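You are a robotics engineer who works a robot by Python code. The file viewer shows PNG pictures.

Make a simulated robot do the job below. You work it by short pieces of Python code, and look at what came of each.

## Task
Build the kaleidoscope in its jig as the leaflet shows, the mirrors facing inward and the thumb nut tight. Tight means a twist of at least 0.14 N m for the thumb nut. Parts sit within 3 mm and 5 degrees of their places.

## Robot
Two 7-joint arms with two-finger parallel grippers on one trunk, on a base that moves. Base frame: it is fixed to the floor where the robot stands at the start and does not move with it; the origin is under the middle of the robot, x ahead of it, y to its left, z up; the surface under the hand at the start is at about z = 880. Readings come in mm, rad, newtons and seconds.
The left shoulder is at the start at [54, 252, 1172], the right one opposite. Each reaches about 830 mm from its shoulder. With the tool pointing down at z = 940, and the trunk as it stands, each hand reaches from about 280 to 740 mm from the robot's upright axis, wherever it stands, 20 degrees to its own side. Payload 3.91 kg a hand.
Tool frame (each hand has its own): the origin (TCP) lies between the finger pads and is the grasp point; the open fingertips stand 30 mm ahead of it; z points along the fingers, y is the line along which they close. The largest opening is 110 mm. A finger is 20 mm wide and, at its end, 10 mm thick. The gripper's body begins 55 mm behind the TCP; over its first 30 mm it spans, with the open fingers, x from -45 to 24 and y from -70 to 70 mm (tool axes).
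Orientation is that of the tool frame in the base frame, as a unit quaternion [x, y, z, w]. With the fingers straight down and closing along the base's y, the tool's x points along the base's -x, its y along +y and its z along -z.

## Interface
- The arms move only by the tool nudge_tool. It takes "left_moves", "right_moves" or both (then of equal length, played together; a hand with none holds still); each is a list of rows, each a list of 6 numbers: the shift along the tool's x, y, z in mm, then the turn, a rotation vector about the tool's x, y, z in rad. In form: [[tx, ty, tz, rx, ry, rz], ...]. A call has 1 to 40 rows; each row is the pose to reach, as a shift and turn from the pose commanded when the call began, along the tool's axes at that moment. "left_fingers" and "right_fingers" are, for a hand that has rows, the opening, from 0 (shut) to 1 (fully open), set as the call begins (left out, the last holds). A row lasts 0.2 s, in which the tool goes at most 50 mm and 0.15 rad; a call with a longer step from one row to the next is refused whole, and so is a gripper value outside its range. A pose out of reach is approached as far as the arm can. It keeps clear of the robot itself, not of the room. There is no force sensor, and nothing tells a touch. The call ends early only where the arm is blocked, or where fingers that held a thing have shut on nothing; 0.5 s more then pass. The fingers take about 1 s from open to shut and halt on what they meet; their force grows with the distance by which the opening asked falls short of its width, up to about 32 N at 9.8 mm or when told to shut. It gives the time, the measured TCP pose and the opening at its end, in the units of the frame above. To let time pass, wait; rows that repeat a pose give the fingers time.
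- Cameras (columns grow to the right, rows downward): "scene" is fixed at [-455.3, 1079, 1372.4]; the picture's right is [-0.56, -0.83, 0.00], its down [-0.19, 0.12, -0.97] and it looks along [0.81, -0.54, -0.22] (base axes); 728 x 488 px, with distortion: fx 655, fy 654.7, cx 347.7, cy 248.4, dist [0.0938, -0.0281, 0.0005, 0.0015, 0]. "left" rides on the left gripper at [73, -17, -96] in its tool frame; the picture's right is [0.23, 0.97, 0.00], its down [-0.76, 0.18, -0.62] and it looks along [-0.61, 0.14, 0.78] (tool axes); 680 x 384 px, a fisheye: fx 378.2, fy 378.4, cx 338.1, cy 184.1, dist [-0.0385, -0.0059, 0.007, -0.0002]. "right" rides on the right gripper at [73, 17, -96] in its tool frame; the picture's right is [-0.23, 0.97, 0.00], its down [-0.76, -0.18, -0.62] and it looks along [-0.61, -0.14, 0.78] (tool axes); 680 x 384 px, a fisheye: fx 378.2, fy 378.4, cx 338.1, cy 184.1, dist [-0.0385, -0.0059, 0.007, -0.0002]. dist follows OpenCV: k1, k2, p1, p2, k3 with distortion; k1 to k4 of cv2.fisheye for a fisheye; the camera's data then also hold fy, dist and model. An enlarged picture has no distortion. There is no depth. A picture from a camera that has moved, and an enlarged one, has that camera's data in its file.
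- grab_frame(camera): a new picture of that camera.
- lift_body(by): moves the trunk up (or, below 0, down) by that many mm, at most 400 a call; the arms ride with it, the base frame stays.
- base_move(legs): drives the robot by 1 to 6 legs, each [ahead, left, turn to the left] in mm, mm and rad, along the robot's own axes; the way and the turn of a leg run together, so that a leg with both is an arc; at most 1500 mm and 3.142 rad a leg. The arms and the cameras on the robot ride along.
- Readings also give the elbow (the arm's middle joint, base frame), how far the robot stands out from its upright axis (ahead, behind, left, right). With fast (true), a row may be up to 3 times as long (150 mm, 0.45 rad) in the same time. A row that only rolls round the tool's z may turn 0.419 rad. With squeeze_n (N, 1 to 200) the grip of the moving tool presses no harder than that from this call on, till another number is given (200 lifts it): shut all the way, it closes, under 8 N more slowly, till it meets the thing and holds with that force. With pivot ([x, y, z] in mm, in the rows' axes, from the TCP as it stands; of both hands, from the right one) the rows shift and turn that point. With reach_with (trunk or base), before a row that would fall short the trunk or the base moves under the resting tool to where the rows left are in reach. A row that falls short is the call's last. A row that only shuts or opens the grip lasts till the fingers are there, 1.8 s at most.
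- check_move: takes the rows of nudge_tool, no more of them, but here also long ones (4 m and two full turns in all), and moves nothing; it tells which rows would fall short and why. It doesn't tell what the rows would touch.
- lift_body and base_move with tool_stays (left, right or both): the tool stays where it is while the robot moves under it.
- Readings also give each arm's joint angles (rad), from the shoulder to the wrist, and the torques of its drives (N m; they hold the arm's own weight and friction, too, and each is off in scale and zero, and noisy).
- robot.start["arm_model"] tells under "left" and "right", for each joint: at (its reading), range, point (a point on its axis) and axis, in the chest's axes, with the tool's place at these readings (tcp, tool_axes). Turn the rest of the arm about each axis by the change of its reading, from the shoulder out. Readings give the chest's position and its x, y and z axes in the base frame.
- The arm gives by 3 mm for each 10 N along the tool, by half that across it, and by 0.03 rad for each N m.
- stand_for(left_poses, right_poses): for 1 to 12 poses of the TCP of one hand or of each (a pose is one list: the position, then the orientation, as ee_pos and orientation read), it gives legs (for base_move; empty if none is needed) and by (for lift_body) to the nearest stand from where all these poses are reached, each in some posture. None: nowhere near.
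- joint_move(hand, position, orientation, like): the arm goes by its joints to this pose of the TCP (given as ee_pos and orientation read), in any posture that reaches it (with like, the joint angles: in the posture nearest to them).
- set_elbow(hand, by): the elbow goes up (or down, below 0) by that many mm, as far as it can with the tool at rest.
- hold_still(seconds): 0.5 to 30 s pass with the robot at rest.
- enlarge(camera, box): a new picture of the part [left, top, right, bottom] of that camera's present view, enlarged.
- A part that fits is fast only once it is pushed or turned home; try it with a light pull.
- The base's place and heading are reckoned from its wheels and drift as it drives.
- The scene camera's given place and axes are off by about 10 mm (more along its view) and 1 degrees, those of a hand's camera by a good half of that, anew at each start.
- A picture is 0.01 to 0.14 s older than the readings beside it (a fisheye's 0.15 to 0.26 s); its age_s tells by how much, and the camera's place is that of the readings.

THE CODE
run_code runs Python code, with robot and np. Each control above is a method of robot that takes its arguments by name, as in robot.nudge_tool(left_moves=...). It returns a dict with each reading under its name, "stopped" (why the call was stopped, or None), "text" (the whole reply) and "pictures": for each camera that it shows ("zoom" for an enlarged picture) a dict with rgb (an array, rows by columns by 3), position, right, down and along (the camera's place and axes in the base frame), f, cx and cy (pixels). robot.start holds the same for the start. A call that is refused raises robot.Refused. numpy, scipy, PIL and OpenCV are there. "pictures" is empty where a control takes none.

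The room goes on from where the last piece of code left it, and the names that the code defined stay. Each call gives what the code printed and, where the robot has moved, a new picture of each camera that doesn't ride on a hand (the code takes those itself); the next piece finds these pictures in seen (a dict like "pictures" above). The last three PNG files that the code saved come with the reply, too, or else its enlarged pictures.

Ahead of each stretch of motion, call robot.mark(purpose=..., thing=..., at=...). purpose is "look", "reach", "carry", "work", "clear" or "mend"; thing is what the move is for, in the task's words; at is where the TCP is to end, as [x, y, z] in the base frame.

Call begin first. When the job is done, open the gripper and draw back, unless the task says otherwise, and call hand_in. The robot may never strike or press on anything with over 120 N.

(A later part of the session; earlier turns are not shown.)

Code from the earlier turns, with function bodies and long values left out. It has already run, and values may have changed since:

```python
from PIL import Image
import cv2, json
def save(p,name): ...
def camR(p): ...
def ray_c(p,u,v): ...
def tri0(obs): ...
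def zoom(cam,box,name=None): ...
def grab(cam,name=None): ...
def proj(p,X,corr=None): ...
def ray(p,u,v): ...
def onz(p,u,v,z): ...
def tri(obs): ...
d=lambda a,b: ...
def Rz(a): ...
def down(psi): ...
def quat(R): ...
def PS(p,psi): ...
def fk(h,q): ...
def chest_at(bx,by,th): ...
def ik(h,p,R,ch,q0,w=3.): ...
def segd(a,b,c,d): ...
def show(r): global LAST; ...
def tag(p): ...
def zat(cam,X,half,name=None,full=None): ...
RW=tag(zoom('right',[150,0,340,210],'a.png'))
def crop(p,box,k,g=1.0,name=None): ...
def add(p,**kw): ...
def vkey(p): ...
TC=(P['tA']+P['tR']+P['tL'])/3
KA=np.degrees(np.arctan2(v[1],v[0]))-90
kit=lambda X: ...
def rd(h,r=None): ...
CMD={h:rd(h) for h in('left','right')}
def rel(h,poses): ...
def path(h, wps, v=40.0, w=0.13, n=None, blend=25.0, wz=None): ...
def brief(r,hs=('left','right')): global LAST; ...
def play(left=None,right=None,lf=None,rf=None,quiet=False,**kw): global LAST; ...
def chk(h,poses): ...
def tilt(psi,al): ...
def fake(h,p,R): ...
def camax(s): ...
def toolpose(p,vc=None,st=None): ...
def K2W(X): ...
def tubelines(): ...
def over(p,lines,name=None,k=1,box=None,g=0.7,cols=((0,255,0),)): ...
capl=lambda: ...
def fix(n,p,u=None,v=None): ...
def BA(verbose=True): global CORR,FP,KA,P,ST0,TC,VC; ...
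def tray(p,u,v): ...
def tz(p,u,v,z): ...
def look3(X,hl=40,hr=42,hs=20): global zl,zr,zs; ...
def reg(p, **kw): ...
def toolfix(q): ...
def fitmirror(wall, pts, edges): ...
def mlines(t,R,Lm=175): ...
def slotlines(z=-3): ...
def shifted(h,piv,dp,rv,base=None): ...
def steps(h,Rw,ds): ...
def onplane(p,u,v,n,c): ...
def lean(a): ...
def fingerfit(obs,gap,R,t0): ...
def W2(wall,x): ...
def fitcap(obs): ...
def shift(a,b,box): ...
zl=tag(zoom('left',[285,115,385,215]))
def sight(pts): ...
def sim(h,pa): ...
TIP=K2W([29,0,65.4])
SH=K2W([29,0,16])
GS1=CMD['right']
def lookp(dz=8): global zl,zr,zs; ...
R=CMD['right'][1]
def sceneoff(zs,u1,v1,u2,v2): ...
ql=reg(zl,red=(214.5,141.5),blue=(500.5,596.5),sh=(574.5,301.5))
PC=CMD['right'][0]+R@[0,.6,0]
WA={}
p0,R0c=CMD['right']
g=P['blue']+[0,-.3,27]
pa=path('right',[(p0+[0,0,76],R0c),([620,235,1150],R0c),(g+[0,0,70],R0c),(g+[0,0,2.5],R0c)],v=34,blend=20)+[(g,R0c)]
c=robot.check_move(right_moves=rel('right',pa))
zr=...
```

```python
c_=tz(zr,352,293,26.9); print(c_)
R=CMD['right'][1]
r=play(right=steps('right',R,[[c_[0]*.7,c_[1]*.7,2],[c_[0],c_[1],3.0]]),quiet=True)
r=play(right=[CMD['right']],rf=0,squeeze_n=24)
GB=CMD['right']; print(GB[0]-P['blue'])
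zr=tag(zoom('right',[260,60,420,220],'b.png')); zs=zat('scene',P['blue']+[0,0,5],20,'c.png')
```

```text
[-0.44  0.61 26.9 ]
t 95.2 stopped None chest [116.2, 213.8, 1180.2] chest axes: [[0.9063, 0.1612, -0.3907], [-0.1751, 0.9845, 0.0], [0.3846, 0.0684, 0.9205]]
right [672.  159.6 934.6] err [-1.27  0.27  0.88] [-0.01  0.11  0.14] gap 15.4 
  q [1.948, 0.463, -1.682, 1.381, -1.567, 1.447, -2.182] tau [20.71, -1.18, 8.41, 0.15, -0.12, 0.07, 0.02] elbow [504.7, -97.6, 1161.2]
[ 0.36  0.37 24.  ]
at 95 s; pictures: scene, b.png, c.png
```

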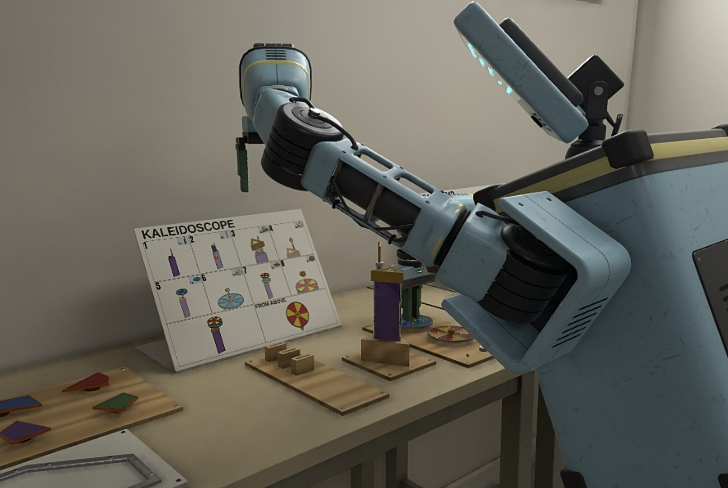

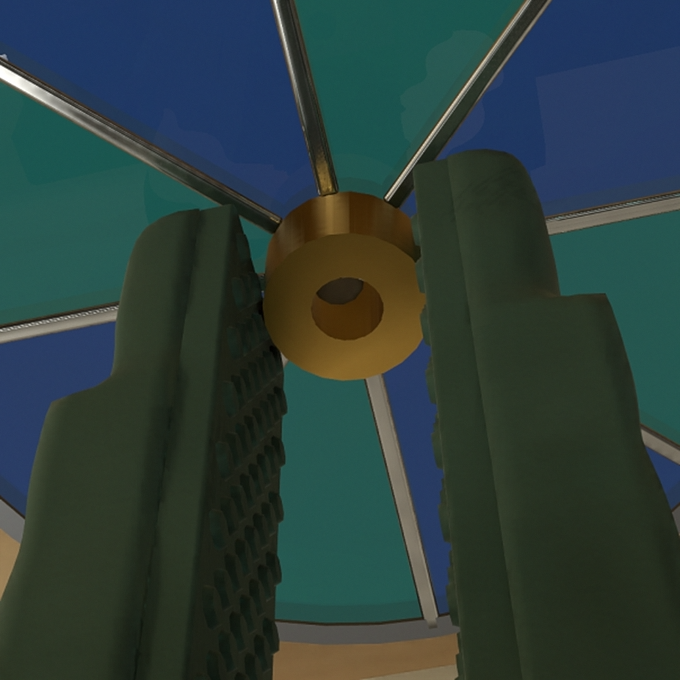

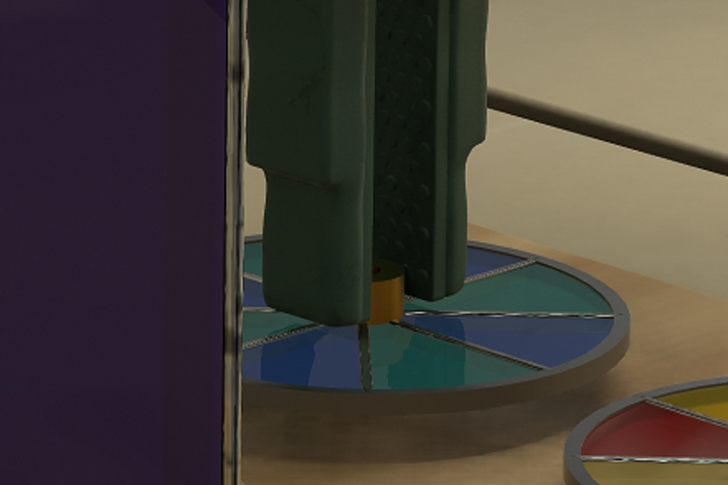

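```python
cin=tz(zr,347.5,308.5,24.2); print(cin)
p0,R0c=CMD['right']; hov=np.array([PC[0],PC[1],1164.])-R0c@[cin[0]-.25,cin[1]-.15,0]+[-.2,-.5,0]
pa=path('right',[(p0+[0,0,50],R0c),([630,230,1160],R0c),(hov+[12,-20,16],R0c),(hov+[0,0,3],R0c)],v=32,blend=28)+[(hov+[0,0,.8],R0c),(hov,R0c)]
for q,Q in pa: v=q+Q[:,2]*36.2-TIP; print(round(np.linalg.norm(v[:2])),round(v[2]),end=' | ')
c=robot.check_move(right_moves=rel('right',pa)); print(c['text'])
def lookw():
    global zl,zr,zs
    zl=tag(zoom('left',[10,0,150,100],'a.png')); zr=tag(zoom('right',[275,55,405,185],'b.png')); zs=zat('scene',TIP+[0,0,-10],20,'c.png')
if c['text'].startswith('every'):
    robot.mark(purpose='carry',thing='blue wheel',at=[float(x) for x in SH+[0,0,44]])
    r=play(right=pa); lookw()
```

```text
[-0.47  0.14 24.2 ]
203 -213 | 203 -189 | 197 -161 | 184 -134 | 171 -106 | 159 -79 | 146 -52 | 133 -25 | 117 -3 | 91 8 | 62 14 | 33 19 | 11 14 | 1 8 | 1 6 | 1 5 | every row is in reach
t 98.7 stopped None chest [117.6, 213.2, 1179.4] chest axes: [[0.9043, 0.1609, -0.3953], [-0.1751, 0.9846, 0.0], [0.3892, 0.0692, 0.9185]]
right [ 563.5  331.6 1164.2] err [0.39 1.52 0.2 ] [-0.01  0.11  0.14] gap 15.4 
  q [2.318, 0.037, -1.485, 1.222, -1.278, 1.773, -1.869] tau [19.38, 0.98, 7.87, -1.4, -0.13, -0.01, 0.04] elbow [485.4, 41.3, 1287.3]
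at 99 s; pictures: scene, a.png, b.png, c.png
```

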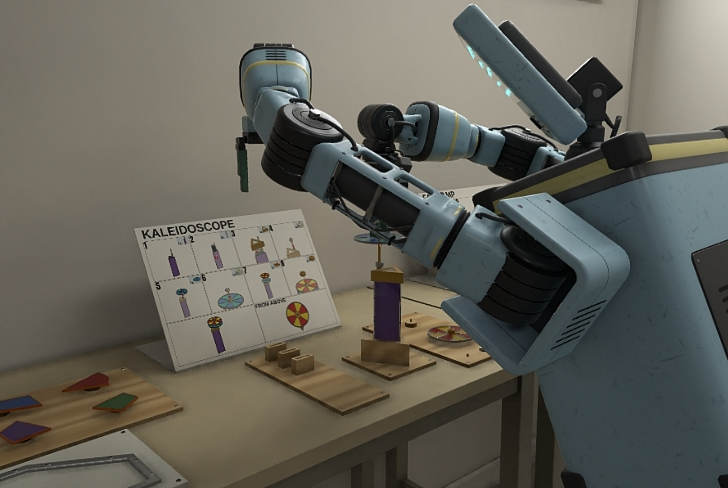

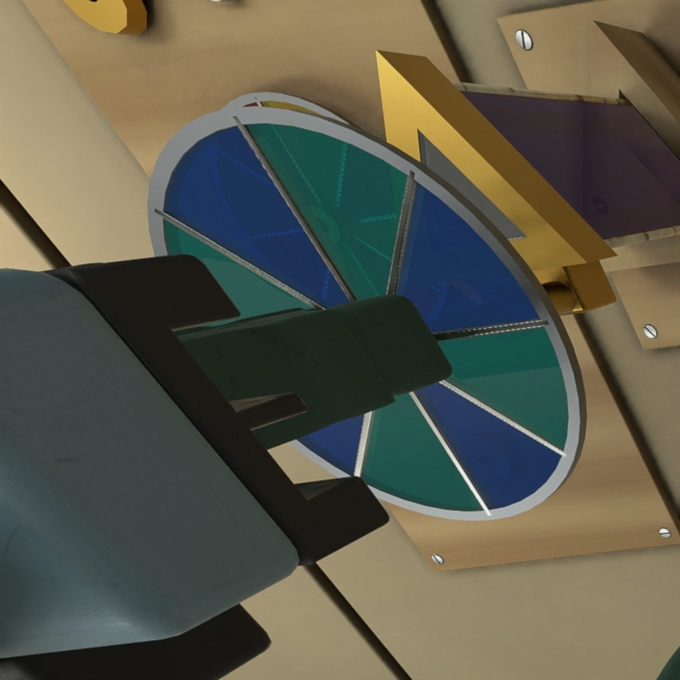

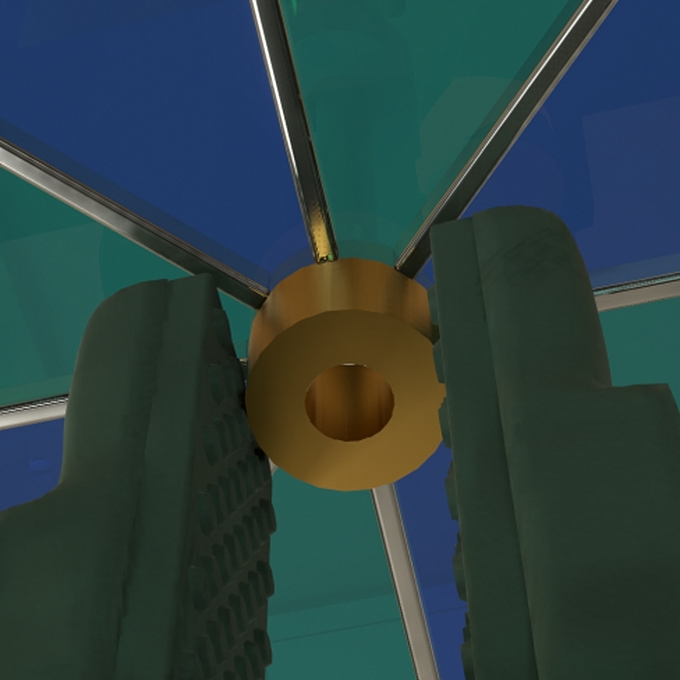

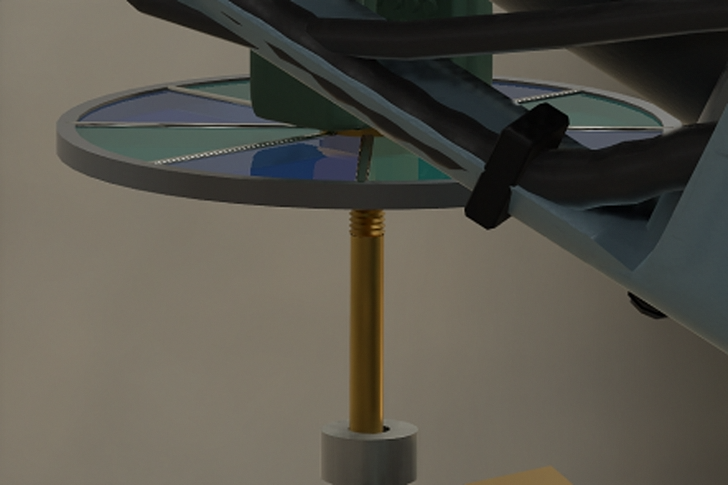

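```python
ZLW=zl
zl=zat('left',TIP+[0,0,-2],36,'a.png')
g_=cv2.GaussianBlur(zr['rgb'][0:290,230:450].astype(np.float32),(0,0),1.5)
sub=g_[30:220,95:190]; lo=np.percentile(sub,2,axis=(0,1)); hi=np.percentile(sub,96,axis=(0,1))
Image.fromarray(cv2.resize((np.clip((g_-lo)/(hi-lo+2),0,1)*255).astype(np.uint8),None,fx=3,fy=3,interpolation=cv2.INTER_CUBIC)).save('b.png')
P['capR']=onz(ql,372,261,TC[2]+15); print(kit(P['capR']))
qw=reg(ZLW,capR=(376,50),j1=(524,40),j3=(650,331),w3=(437,559),w4=(664,533)) if False else reg(ZLW,j1=(524,40),j3=(650,331),w3=(437,559),w4=(664,533))
Q=np.array([onz(qw,*uv,TIP[2]+5+4.5) for uv in((236,119),(490,514),(156,211),(565,455))]); print(kit(Q[:2].mean(0)),kit(Q[2:].mean(0)),kit(onz(qw,376,50,TC[2]+15)),kit(onz(qw,584,260,TC[2]+15)))
```

```text
[ 18.7 -32.8  15. ]
left reg [ 0.45 -0.36 -0.21] [-0.04  0.09 -0.01] [0.08 0.28 0.1  0.22]
[28.24 -0.75 74.9 ] [27.97 -1.18 74.9 ] [-37.57  -0.27  15.  ] [17.6  31.63 15.  ]
at 99 s; pictures: a.png, b.png
```

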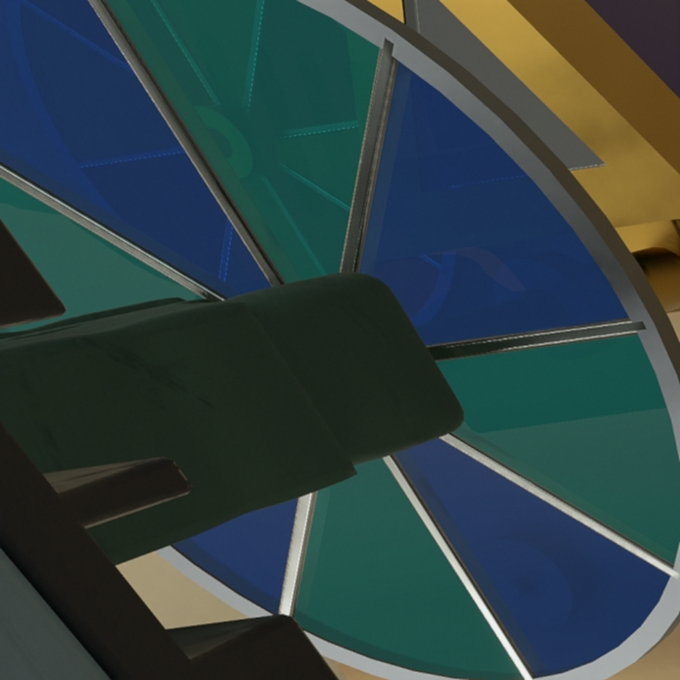

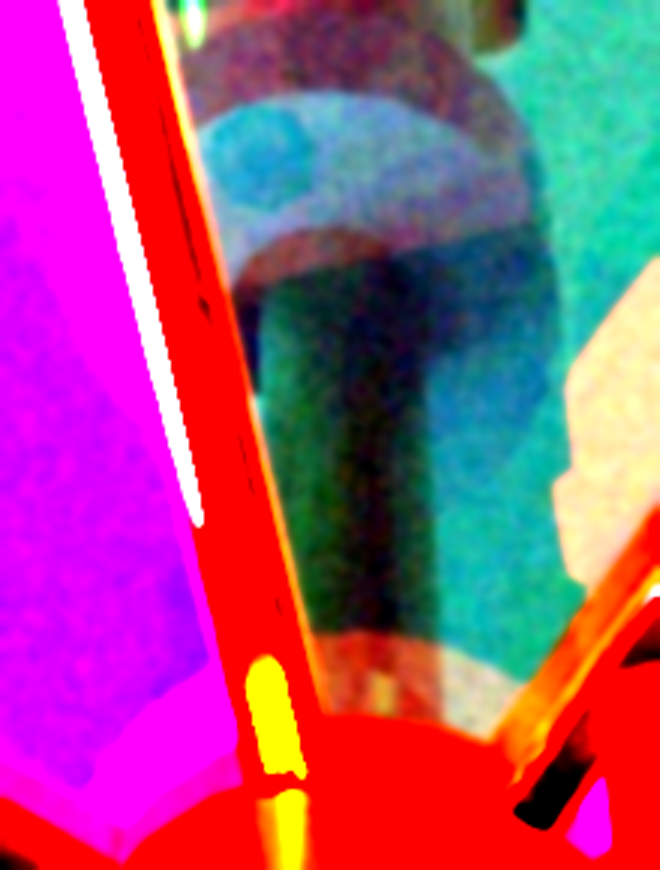

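```python
R=CMD['right'][1]; zs0=zs
r=play(right=steps('right',R,[[-.5,.2,1.2],[-.6,.3,3],[-.6,.3,4.7],[-.6,.3,6.3],[-.6,.3,7.8],[-.6,.3,9]]))
zr=tag(zoom('right',[275,55,405,185],'b.png')); zs=zat('scene',TIP+[0,0,-10],20,'c.png'); print(shift(zs0,zs,(45,100,140,190)))
```

```text
t 100.3 stopped None chest [117.5, 213.2, 1179.4] chest axes: [[0.9044, 0.1608, -0.3953], [-0.1751, 0.9845, 0.0], [0.3892, 0.0692, 0.9186]]
right [ 562.8  331.2 1154.6] err [-0.86  0.74 -0.4 ] [-0.01  0.11  0.14] gap 15.4 
  q [2.302, 0.042, -1.494, 1.237, -1.288, 1.758, -1.864] tau [19.45, 1.64, 7.98, -1.24, -0.13, -0.02, 0.06] elbow [485.0, 41.2, 1282.3]
[-5.07 58.93  0.95]
at 100 s; pictures: scene, b.png, c.png
```

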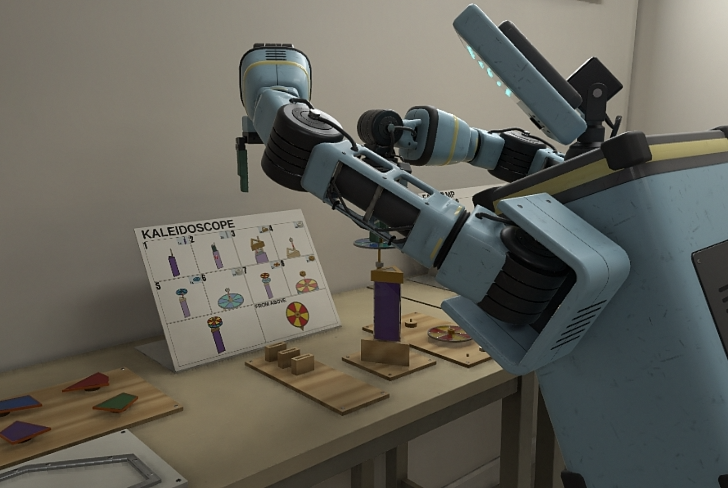

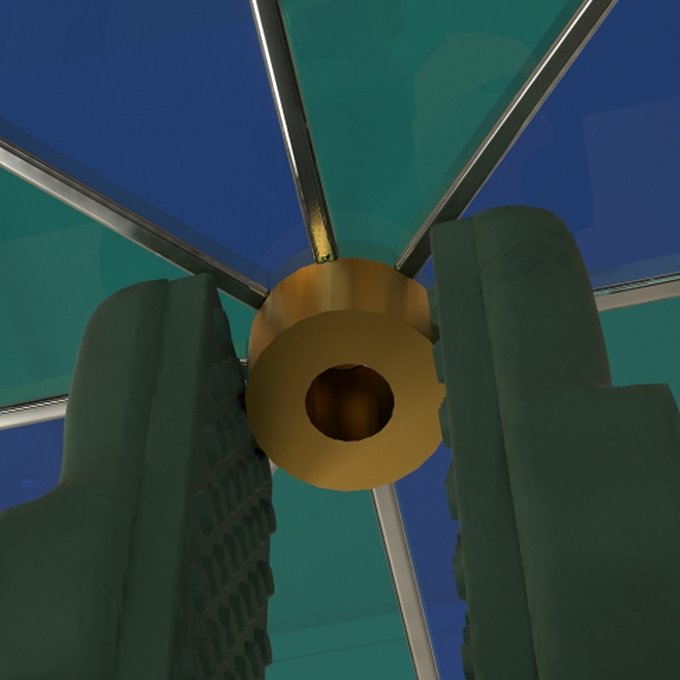

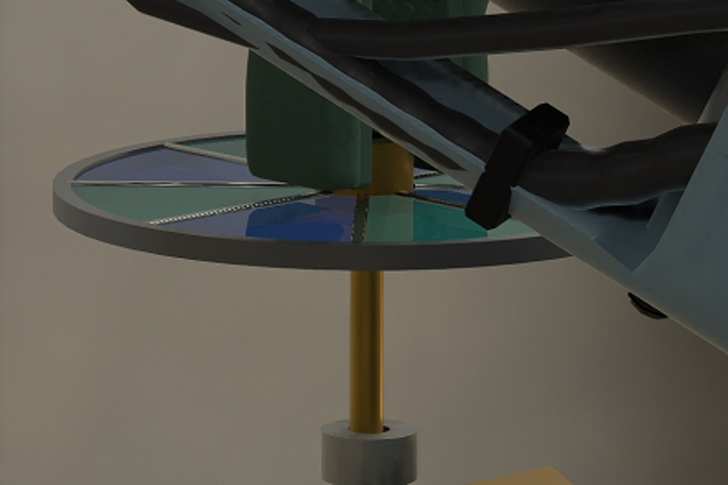

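```python
r=play(right=steps('right',R,[[.1,0,4],[.2,-.1,12],[.2,-.1,22],[.2,-.1,30],[.2,-.1,34.6],[.2,-.1,36.3],[.2,-.1,37]]))
zr=tag(zoom('right',[260,60,420,220],'b.png')); zs=zat('scene',SH+[0,0,18],22,'c.png')
```

```text
t 102.0 stopped None chest [117.6, 213.2, 1179.4] chest axes: [[0.9044, 0.1608, -0.3953], [-0.1751, 0.9846, 0.0], [0.3892, 0.0692, 0.9186]]
right [ 563.2  331.8 1117.2] err [-0.28  1.47 -0.8 ] [-0.01  0.11  0.14] gap 15.4 
  q [2.244, 0.063, -1.522, 1.304, -1.326, 1.703, -1.838] tau [19.18, 1.28, 8.23, -0.85, -0.18, -0.08, 0.03] elbow [496.3, 31.7, 1261.8]
at 102 s; pictures: scene, b.png, c.png
```

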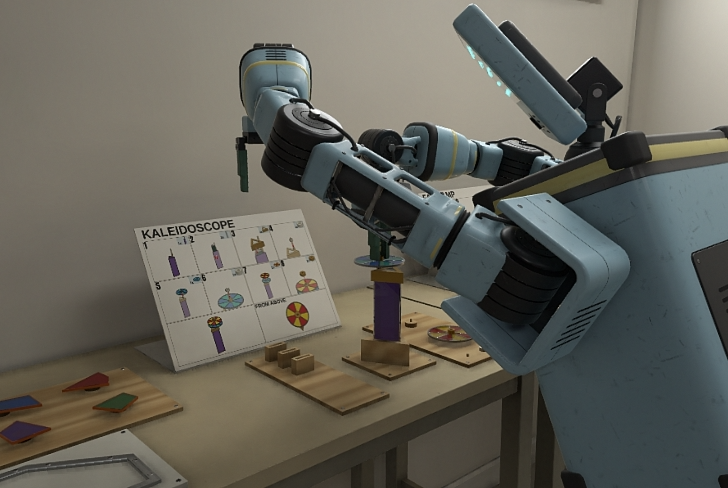

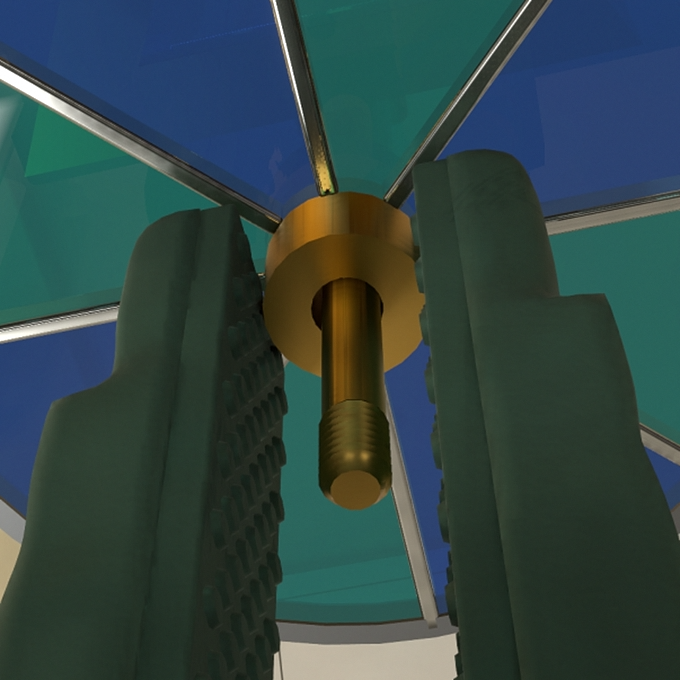

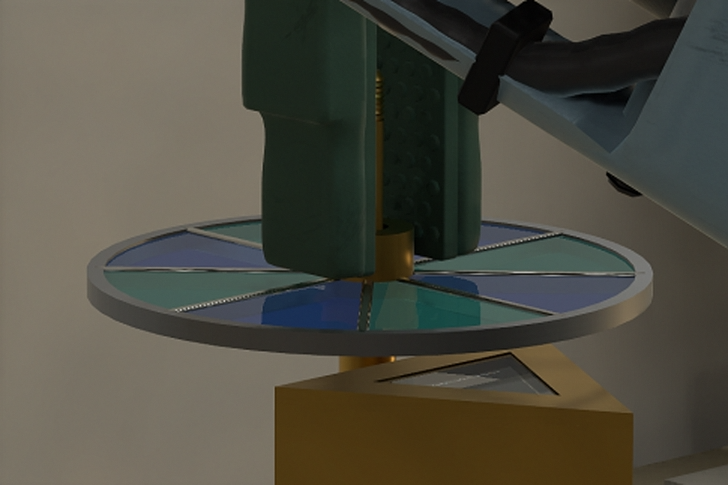

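```python
PC2=CMD['right'][0]+R@[cin[0],cin[1]+.45,0]; print(PC2)   # command that puts the tool axis on the post
p0,R0c=CMD['right']; g=GS1[0]-P['s1']+P['s2']+[-.2,.1,0]
pa=path('right',[(p0+[0,0,62],R0c),([500,205,1150],R0c),(g+[0,0,80],R0c),(g+[0,0,2.5],R0c)],v=34,blend=20)+[(g,R0c)]
for q,Q in pa[:8]: print(q+Q[:,2]*30-TIP)
c=robot.check_move(right_moves=rel('right',pa)); print(c['text'])
if c['text'].startswith('every'):
    robot.mark(purpose='clear',thing='blue wheel',at=[float(x) for x in p0+[0,0,60]])
    r=play(right=[CMD['right']],rf=28,quiet=True); print(r['right_finger_gap'])
    robot.mark(purpose='reach',thing='second spacer',at=[float(x) for x in g])
    r=play(right=pa)
    zr=tag(zoom('right',[260,60,420,220],'b.png')); z=zat('scene',SH+[0,0,18],22,'a.png')
```

```text
[ 563.86  330.97 1118.  ]
[ -0.6   -0.69 -20.86]
[-0.6  -0.69  6.09]
[ -6.3  -11.94  24.2 ]
[-20.84 -40.66  18.1 ]
[-35.73 -70.05  11.06]
[-50.62 -99.45   4.02]
[ -63.96 -125.7    -7.6 ]
[ -71.93 -141.06  -35.13]
every row is in reach
28.4
t 106.1 stopped None chest [116.6, 213.2, 1180.4] chest axes: [[0.9051, 0.1609, -0.3936], [-0.1751, 0.9846, 0.0], [0.3875, 0.069, 0.9193]]
right [463.5 136.3 920.8] err [-0.69 -0.13  0.29] [-0.02  0.23  0.25] gap 28.4 
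  q [1.941, 0.684, -1.744, 2.229, -1.709, 1.435, -1.545] tau [14.99, -0.41, 7.73, 1.25, -0.15, -0.03, 0.02] elbow [484.9, -167.8, 1157.1]
at 106 s; pictures: scene, b.png, a.png
```

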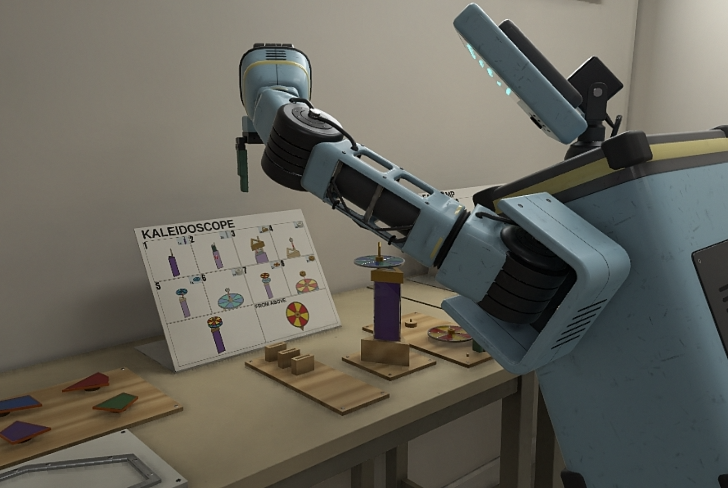

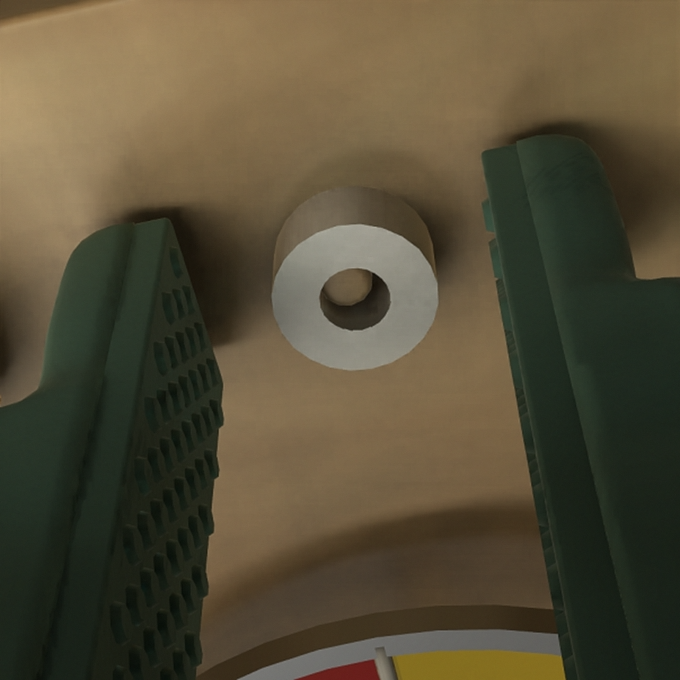

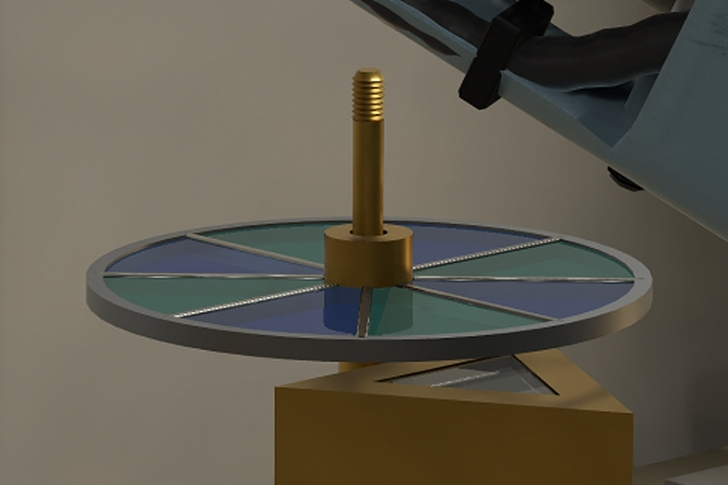

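```python
r=play(right=[CMD['right']],rf=0,squeeze_n=14)
zr=tag(zoom('right',[260,60,420,220]))
if 14.5<r['right_finger_gap']<16.5:
    p0,R0c=CMD['right']; hov=np.array([PC2[0],PC2[1]-.5,1158.6])-R0c@[.3,.15,0]
    pa=path('right',[(p0+[0,0,50],R0c),([490,205,1135],R0c),(hov+[-8,-14,16],R0c),(hov+[0,0,3],R0c)],v=36,blend=30)+[(hov+[0,0,.8],R0c),(hov,R0c)]
    for q,Q in pa: v=q+Q[:,2]*32-TIP; print(round(np.linalg.norm(v[:2])),round(v[2]),end=' | ')
    c=robot.check_move(right_moves=rel('right',pa)); print(c['text'])
    if c['text'].startswith('every'):
        robot.mark(purpose='carry',thing='second spacer',at=[float(x) for x in SH+[0,0,52]])
        r=play(right=pa); lookp()
```

```text
t 107.3 stopped None chest [116.6, 213.2, 1180.4] chest axes: [[0.9051, 0.161, -0.3936], [-0.1751, 0.9846, 0.0], [0.3875, 0.0689, 0.9193]]
right [464.2 138.1 921.4] err [0.01 1.67 0.89] [-0.01  0.11 -0.32] gap 15.0 
  q [1.943, 0.684, -1.742, 2.231, -1.707, 1.436, -1.536] tau [15.15, -0.95, 7.77, 1.26, -0.12, 0.02, 0.04] elbow [482.8, -167.2, 1157.4]
219 -220 | 218 -193 | 209 -161 | 195 -130 | 181 -100 | 168 -69 | 154 -38 | 132 -17 | 101 -5 | 68 5 | 36 14 | 11 16 | 1 7 | 1 5 | 1 4 | every row is in reach
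t 110.6 stopped None chest [116.4, 213.1, 1180.9] chest axes: [[0.9055, 0.161, -0.3926], [-0.1751, 0.9846, 0.0], [0.3865, 0.0688, 0.9197]]
right [ 564.1  332.9 1160.1] err [-0.08  2.54  1.5 ] [-0.01  0.11 -0.32] gap 15.0 
  q [2.3, 0.037, -1.487, 1.225, -1.29, 1.766, -1.864] tau [18.65, 1.59, 7.72, -1.13, -0.05, -0.07, 0.06] elbow [484.1, 42.8, 1281.4]
at 111 s; pictures: scene, a.png, b.png, c.png
```

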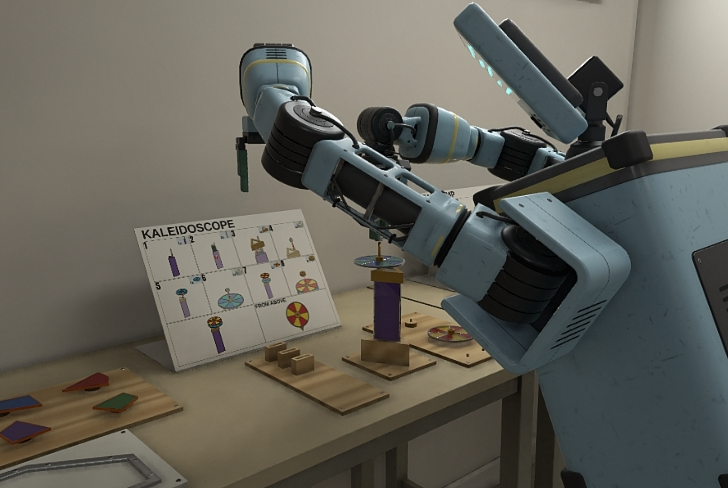

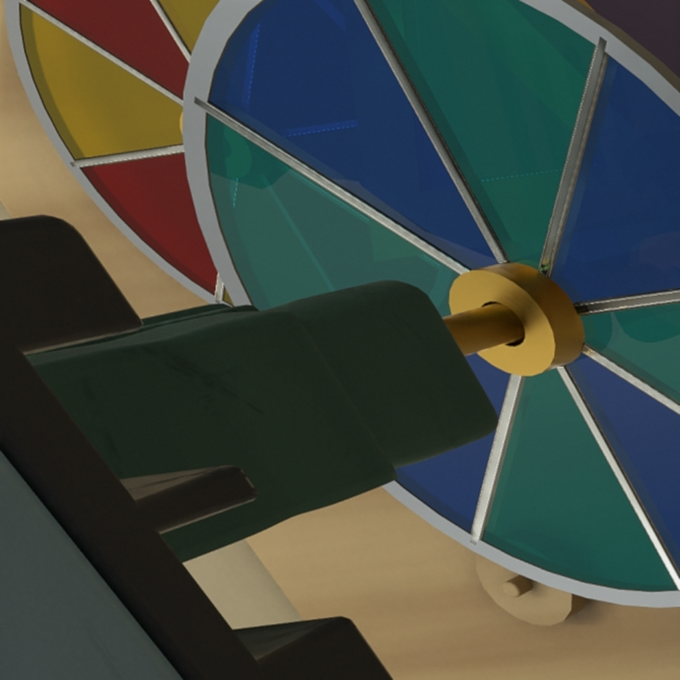

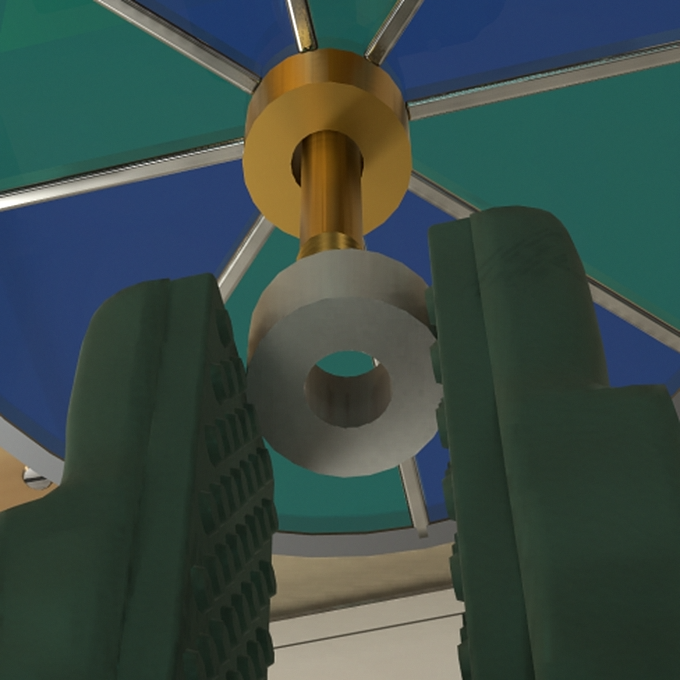

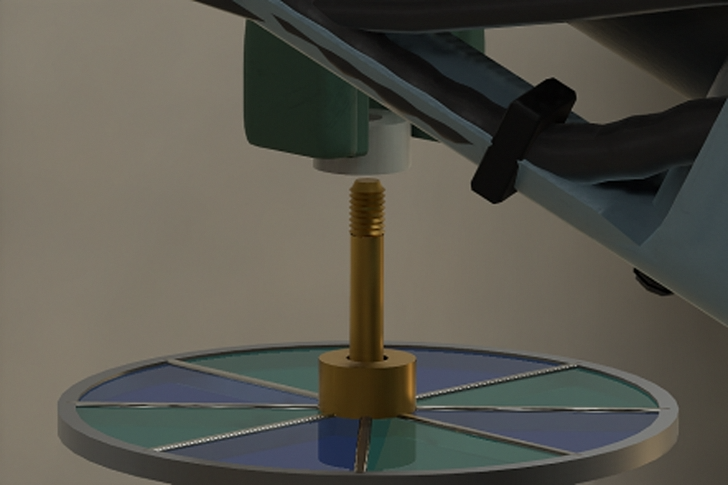

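```python
h_=tz(zr,347.5,389.5,25.8); t_=tz(zr,332,265,45.4); print(h_,t_)
R=CMD['right'][1]
r=play(right=steps('right',R,[[.15,-.7,.5],[.2,-.95,1.5],[.2,-.95,2.8],[.2,-.95,4.3],[.2,-.95,5.8],[.2,-.95,7]]))
lookp()
```

```text
[-0.28  0.02 25.8 ] [ 0.77 -0.92 45.4 ]
t 112.0 stopped None chest [116.4, 213.1, 1180.9] chest axes: [[0.9055, 0.161, -0.3926], [-0.1751, 0.9845, 0.0], [0.3866, 0.0688, 0.9197]]
right [ 563.5  329.9 1151.5] err [-0.61  0.51 -0.1 ] [-0.01  0.11 -0.32] gap 15.0 
  q [2.288, 0.047, -1.492, 1.246, -1.297, 1.756, -1.854] tau [19.05, 0.55, 7.65, -1.54, -0.15, 0.02, -0.03] elbow [488.0, 37.3, 1278.4]
at 112 s; pictures: scene, a.png, b.png, c.png
```

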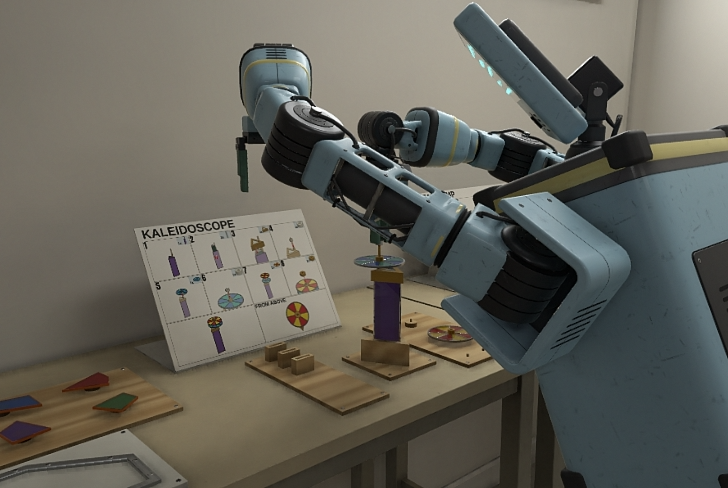

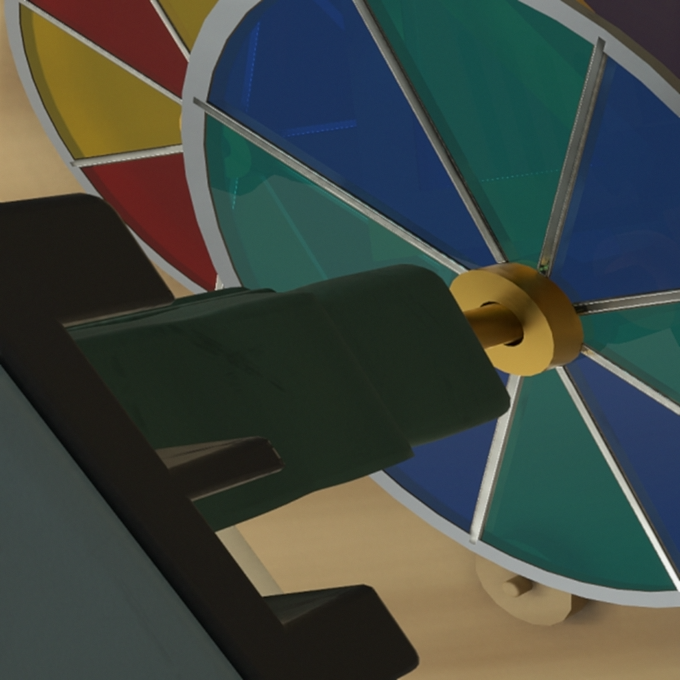

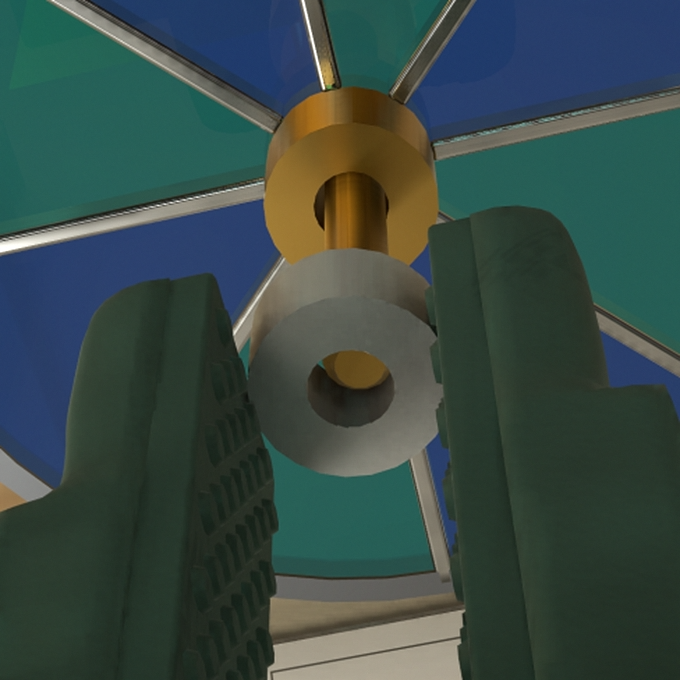

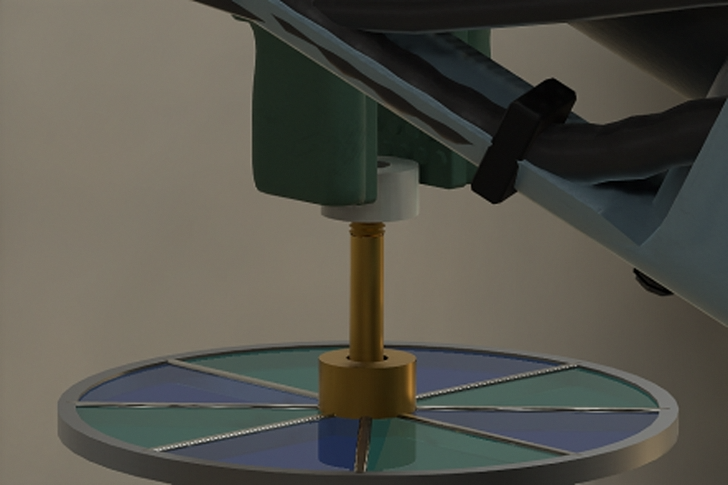

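```python
zs0=zs
r=play(right=steps('right',R,[[0,.5,3],[0,.8,10],[0,.8,18],[0,.8,22.5],[0,.8,24.3],[0,.8,24.9]]))
zs=zat('scene',TIP+[0,0,-10],20,'a.png'); sft=shift(zs0,zs,(245,120,300,205)); print(sft)
p0,R0c=CMD['right']; g=P['red']+[0,.4,24.0]
pa=path('right',[(p0+[0,0,52],R0c),([558,205,1150],R0c),(g+[0,0,80],R0c),(g+[0,0,2.5],R0c)],v=34,blend=18)+[(g,R0c)]
c=robot.check_move(right_moves=rel('right',pa)); print(c['text'])
if c['text'].startswith('every') and abs(r['right_ee_pos'][2]-p0[2])<2.5 and r['right_joint torques'][0]>17:
    robot.mark(purpose='clear',thing='second spacer',at=[float(x) for x in p0+[0,0,50]])
    r=play(right=[CMD['right']],rf=28,quiet=True); print(r['right_finger_gap'])
    robot.mark(purpose='reach',thing='red wheel',at=[float(x) for x in g])
    r=play(right=pa)
    zr=tag(zoom('right',[260,60,420,220],'b.png')); z=zat('scene',SH+[0,0,18],22,'a.png'); zs=zat('scene',P['red']+[0,0,5],20,'c.png')
```

```text
t 113.3 stopped None chest [116.4, 213.1, 1180.9] chest axes: [[0.9055, 0.1611, -0.3926], [-0.1751, 0.9845, 0.0], [0.3866, 0.0687, 0.9197]]
right [ 563.9  329.9 1128.4] err [-0.1  -0.29  1.7 ] [-0.01  0.11 -0.32] gap 15.0 
  q [2.25, 0.056, -1.511, 1.283, -1.323, 1.719, -1.841] tau [19.42, 1.09, 7.76, -1.3, -0.11, 0.09, 0.0] elbow [494.7, 35.7, 1263.5]
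[ -7.93 144.35   0.94]
every row is in reach
28.0
t 117.3 stopped None chest [116.4, 213.2, 1180.1] chest axes: [[0.9056, 0.1611, -0.3923], [-0.1751, 0.9846, 0.0], [0.3862, 0.0687, 0.9199]]
right [553.5 144.6 932.5] err [-0.55  0.66 -1.21] [-0.01  0.11 -0.32] gap 28.0 
  q [1.951, 0.646, -1.691, 1.92, -1.632, 1.452, -1.815] tau [17.14, -1.2, 8.51, 0.74, -0.15, -0.03, 0.07] elbow [489.4, -156.5, 1162.7]
at 117 s; pictures: scene, b.png, a.png, c.png
```

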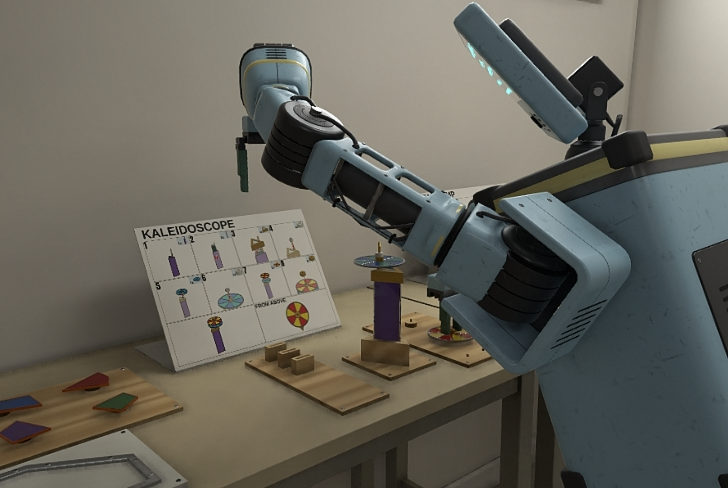

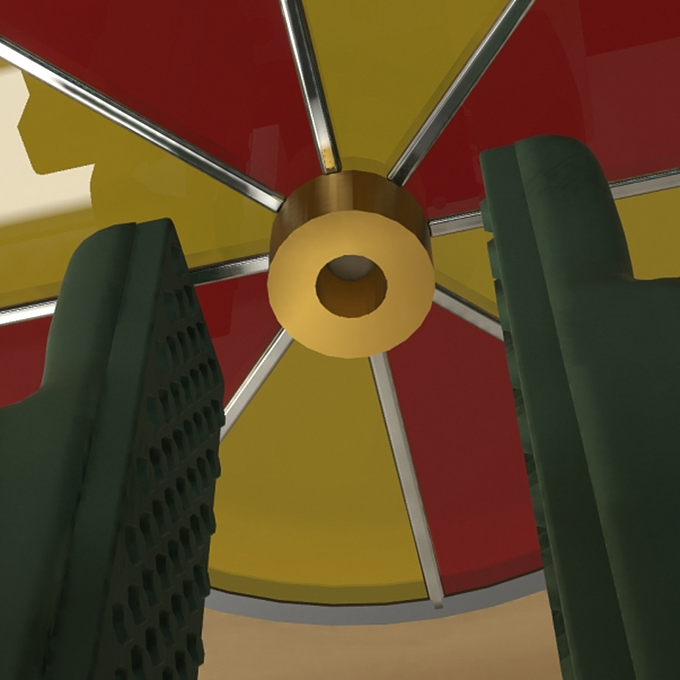

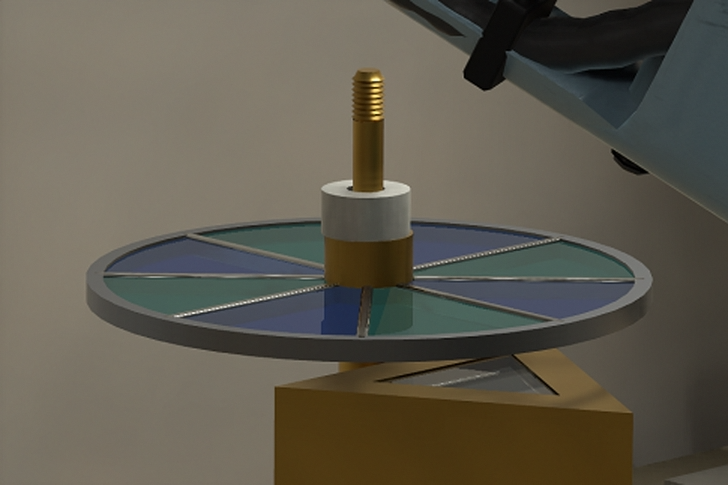

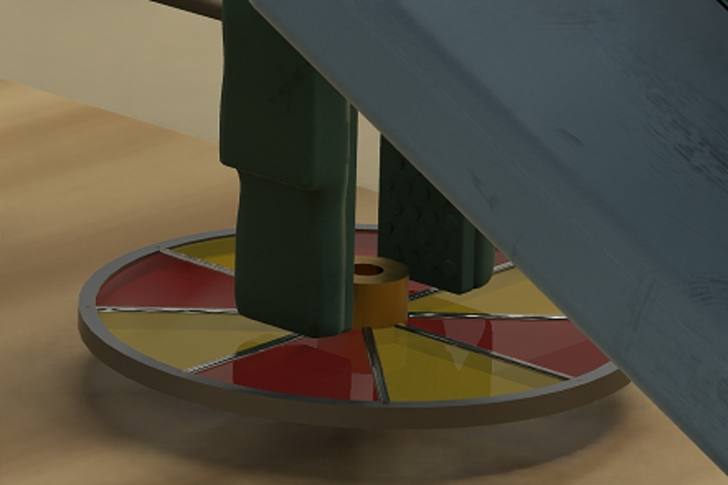

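```python
c_=tz(zr,351.5,286,24.2); print(c_)
R=CMD['right'][1]
r=play(right=steps('right',R,[[c_[0]*.9,c_[1]*.8,0]]),quiet=True)
r=play(right=[CMD['right']],rf=0,squeeze_n=24)
zr=tag(zoom('right',[260,60,420,220],'b.png')); zs=zat('scene',P['red']+[0,0,5],20,'c.png')
```

```text
[ 1.82  1.03 24.2 ]
t 118.7 stopped None chest [116.5, 213.2, 1180.1] chest axes: [[0.9056, 0.1611, -0.3923], [-0.1751, 0.9845, 0.0], [0.3863, 0.0687, 0.9198]]
right [553.  144.9 934.1] err [0.68 0.36 0.39] [-0.01  0.11 -0.32] gap 15.6 
  q [1.951, 0.644, -1.691, 1.922, -1.632, 1.452, -1.81] tau [17.17, -1.37, 8.6, 0.53, -0.08, 0.05, 0.02] elbow [487.8, -155.0, 1163.0]
at 119 s; pictures: scene, b.png, c.png
```

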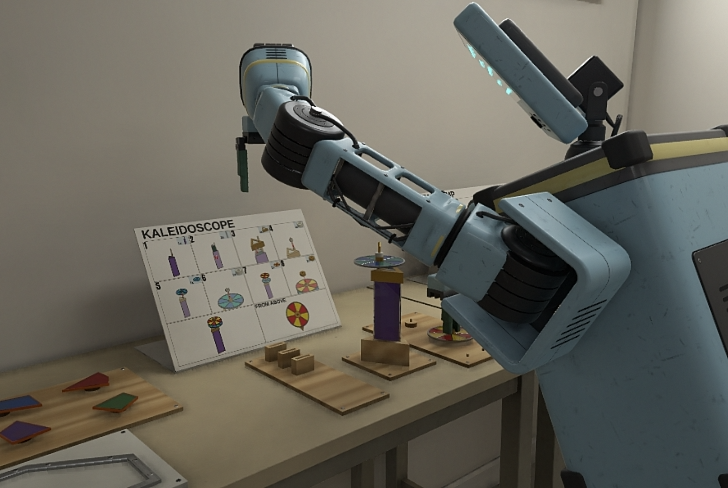

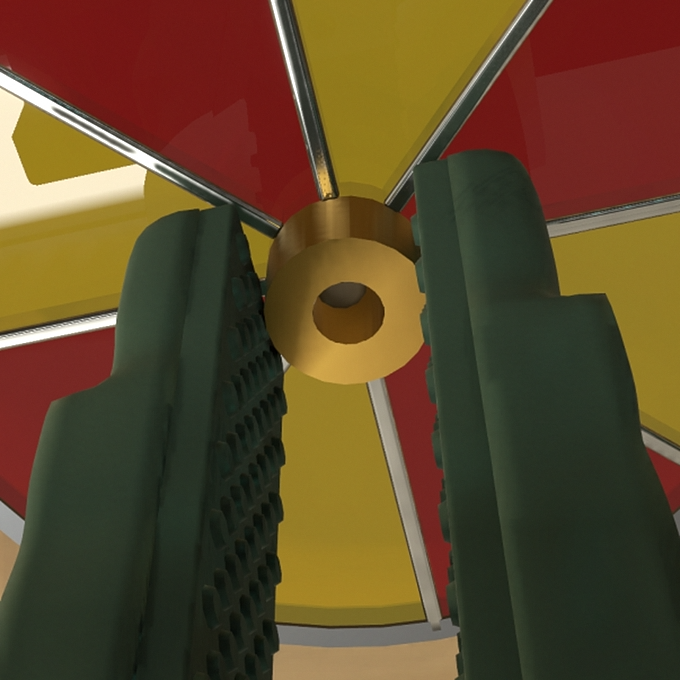

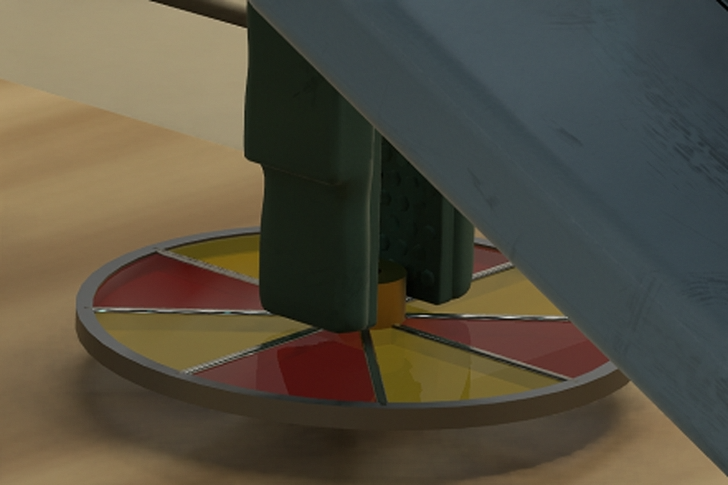

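```python
cin=tz(zr,348.5,313,24.2); print(cin)
p0,R0c=CMD['right']; hov=np.array([PC2[0],PC2[1]-.7,1163.5])-R0c@[cin[0],cin[1],0]
pa=path('right',[(p0+[0,0,50],R0c),([556,205,1160],R0c),(hov+[-1,-24,16],R0c),(hov+[0,0,3],R0c)],v=32,blend=28)+[(hov+[0,0,.8],R0c),(hov,R0c)]
for q,Q in pa: v=q+Q[:,2]*36.2-TIP; print(round(np.linalg.norm(v[:2])),round(v[2]),end=' | ')
c=robot.check_move(right_moves=rel('right',pa)); print(c['text'])
def seethru(zr,name):
    g_=cv2.GaussianBlur(zr['rgb'][0:290,230:450].astype(np.float32),(0,0),1.5)
    sub=g_[30:220,100:180]; lo=np.percentile(sub,2,axis=(0,1)); hi=np.percentile(sub,96,axis=(0,1))
    Image.fromarray(np.hstack([cv2.resize(zr['rgb'],(870,870)),cv2.resize((np.clip((g_-lo)/(hi-lo+2),0,1)*255).astype(np.uint8),None,fx=3,fy=3,interpolation=cv2.INTER_CUBIC)][::-1])).save(name)
if c['text'].startswith('every'):
    robot.mark(purpose='carry',thing='red wheel',at=[float(x) for x in SH+[0,0,64]])
    r=play(right=pa); lookw(); seethru(zr,'b.png')
```

```text
[-0.97  0.12 24.2 ]
187 -213 | 187 -189 | 182 -161 | 172 -133 | 163 -105 | 153 -77 | 144 -49 | 134 -21 | 117 -1 | 91 8 | 62 14 | 33 19 | 12 14 | 2 8 | 2 6 | 2 5 | every row is in reach
t 122.1 stopped None chest [116.6, 213.5, 1180.8] chest axes: [[0.9061, 0.1612, -0.3912], [-0.1751, 0.9846, 0.0001], [0.3851, 0.0684, 0.9203]]
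right [ 562.5  331.1 1164.6] err [-0.42  1.08  1.1 ] [-0.01  0.11 -0.32] gap 15.6 
  q [2.302, 0.037, -1.477, 1.223, -1.29, 1.778, -1.862] tau [19.36, 1.55, 7.81, -1.13, -0.1, -0.03, 0.0] elbow [487.1, 42.1, 1284.5]
at 122 s; pictures: scene, a.png, c.png, b.png
```

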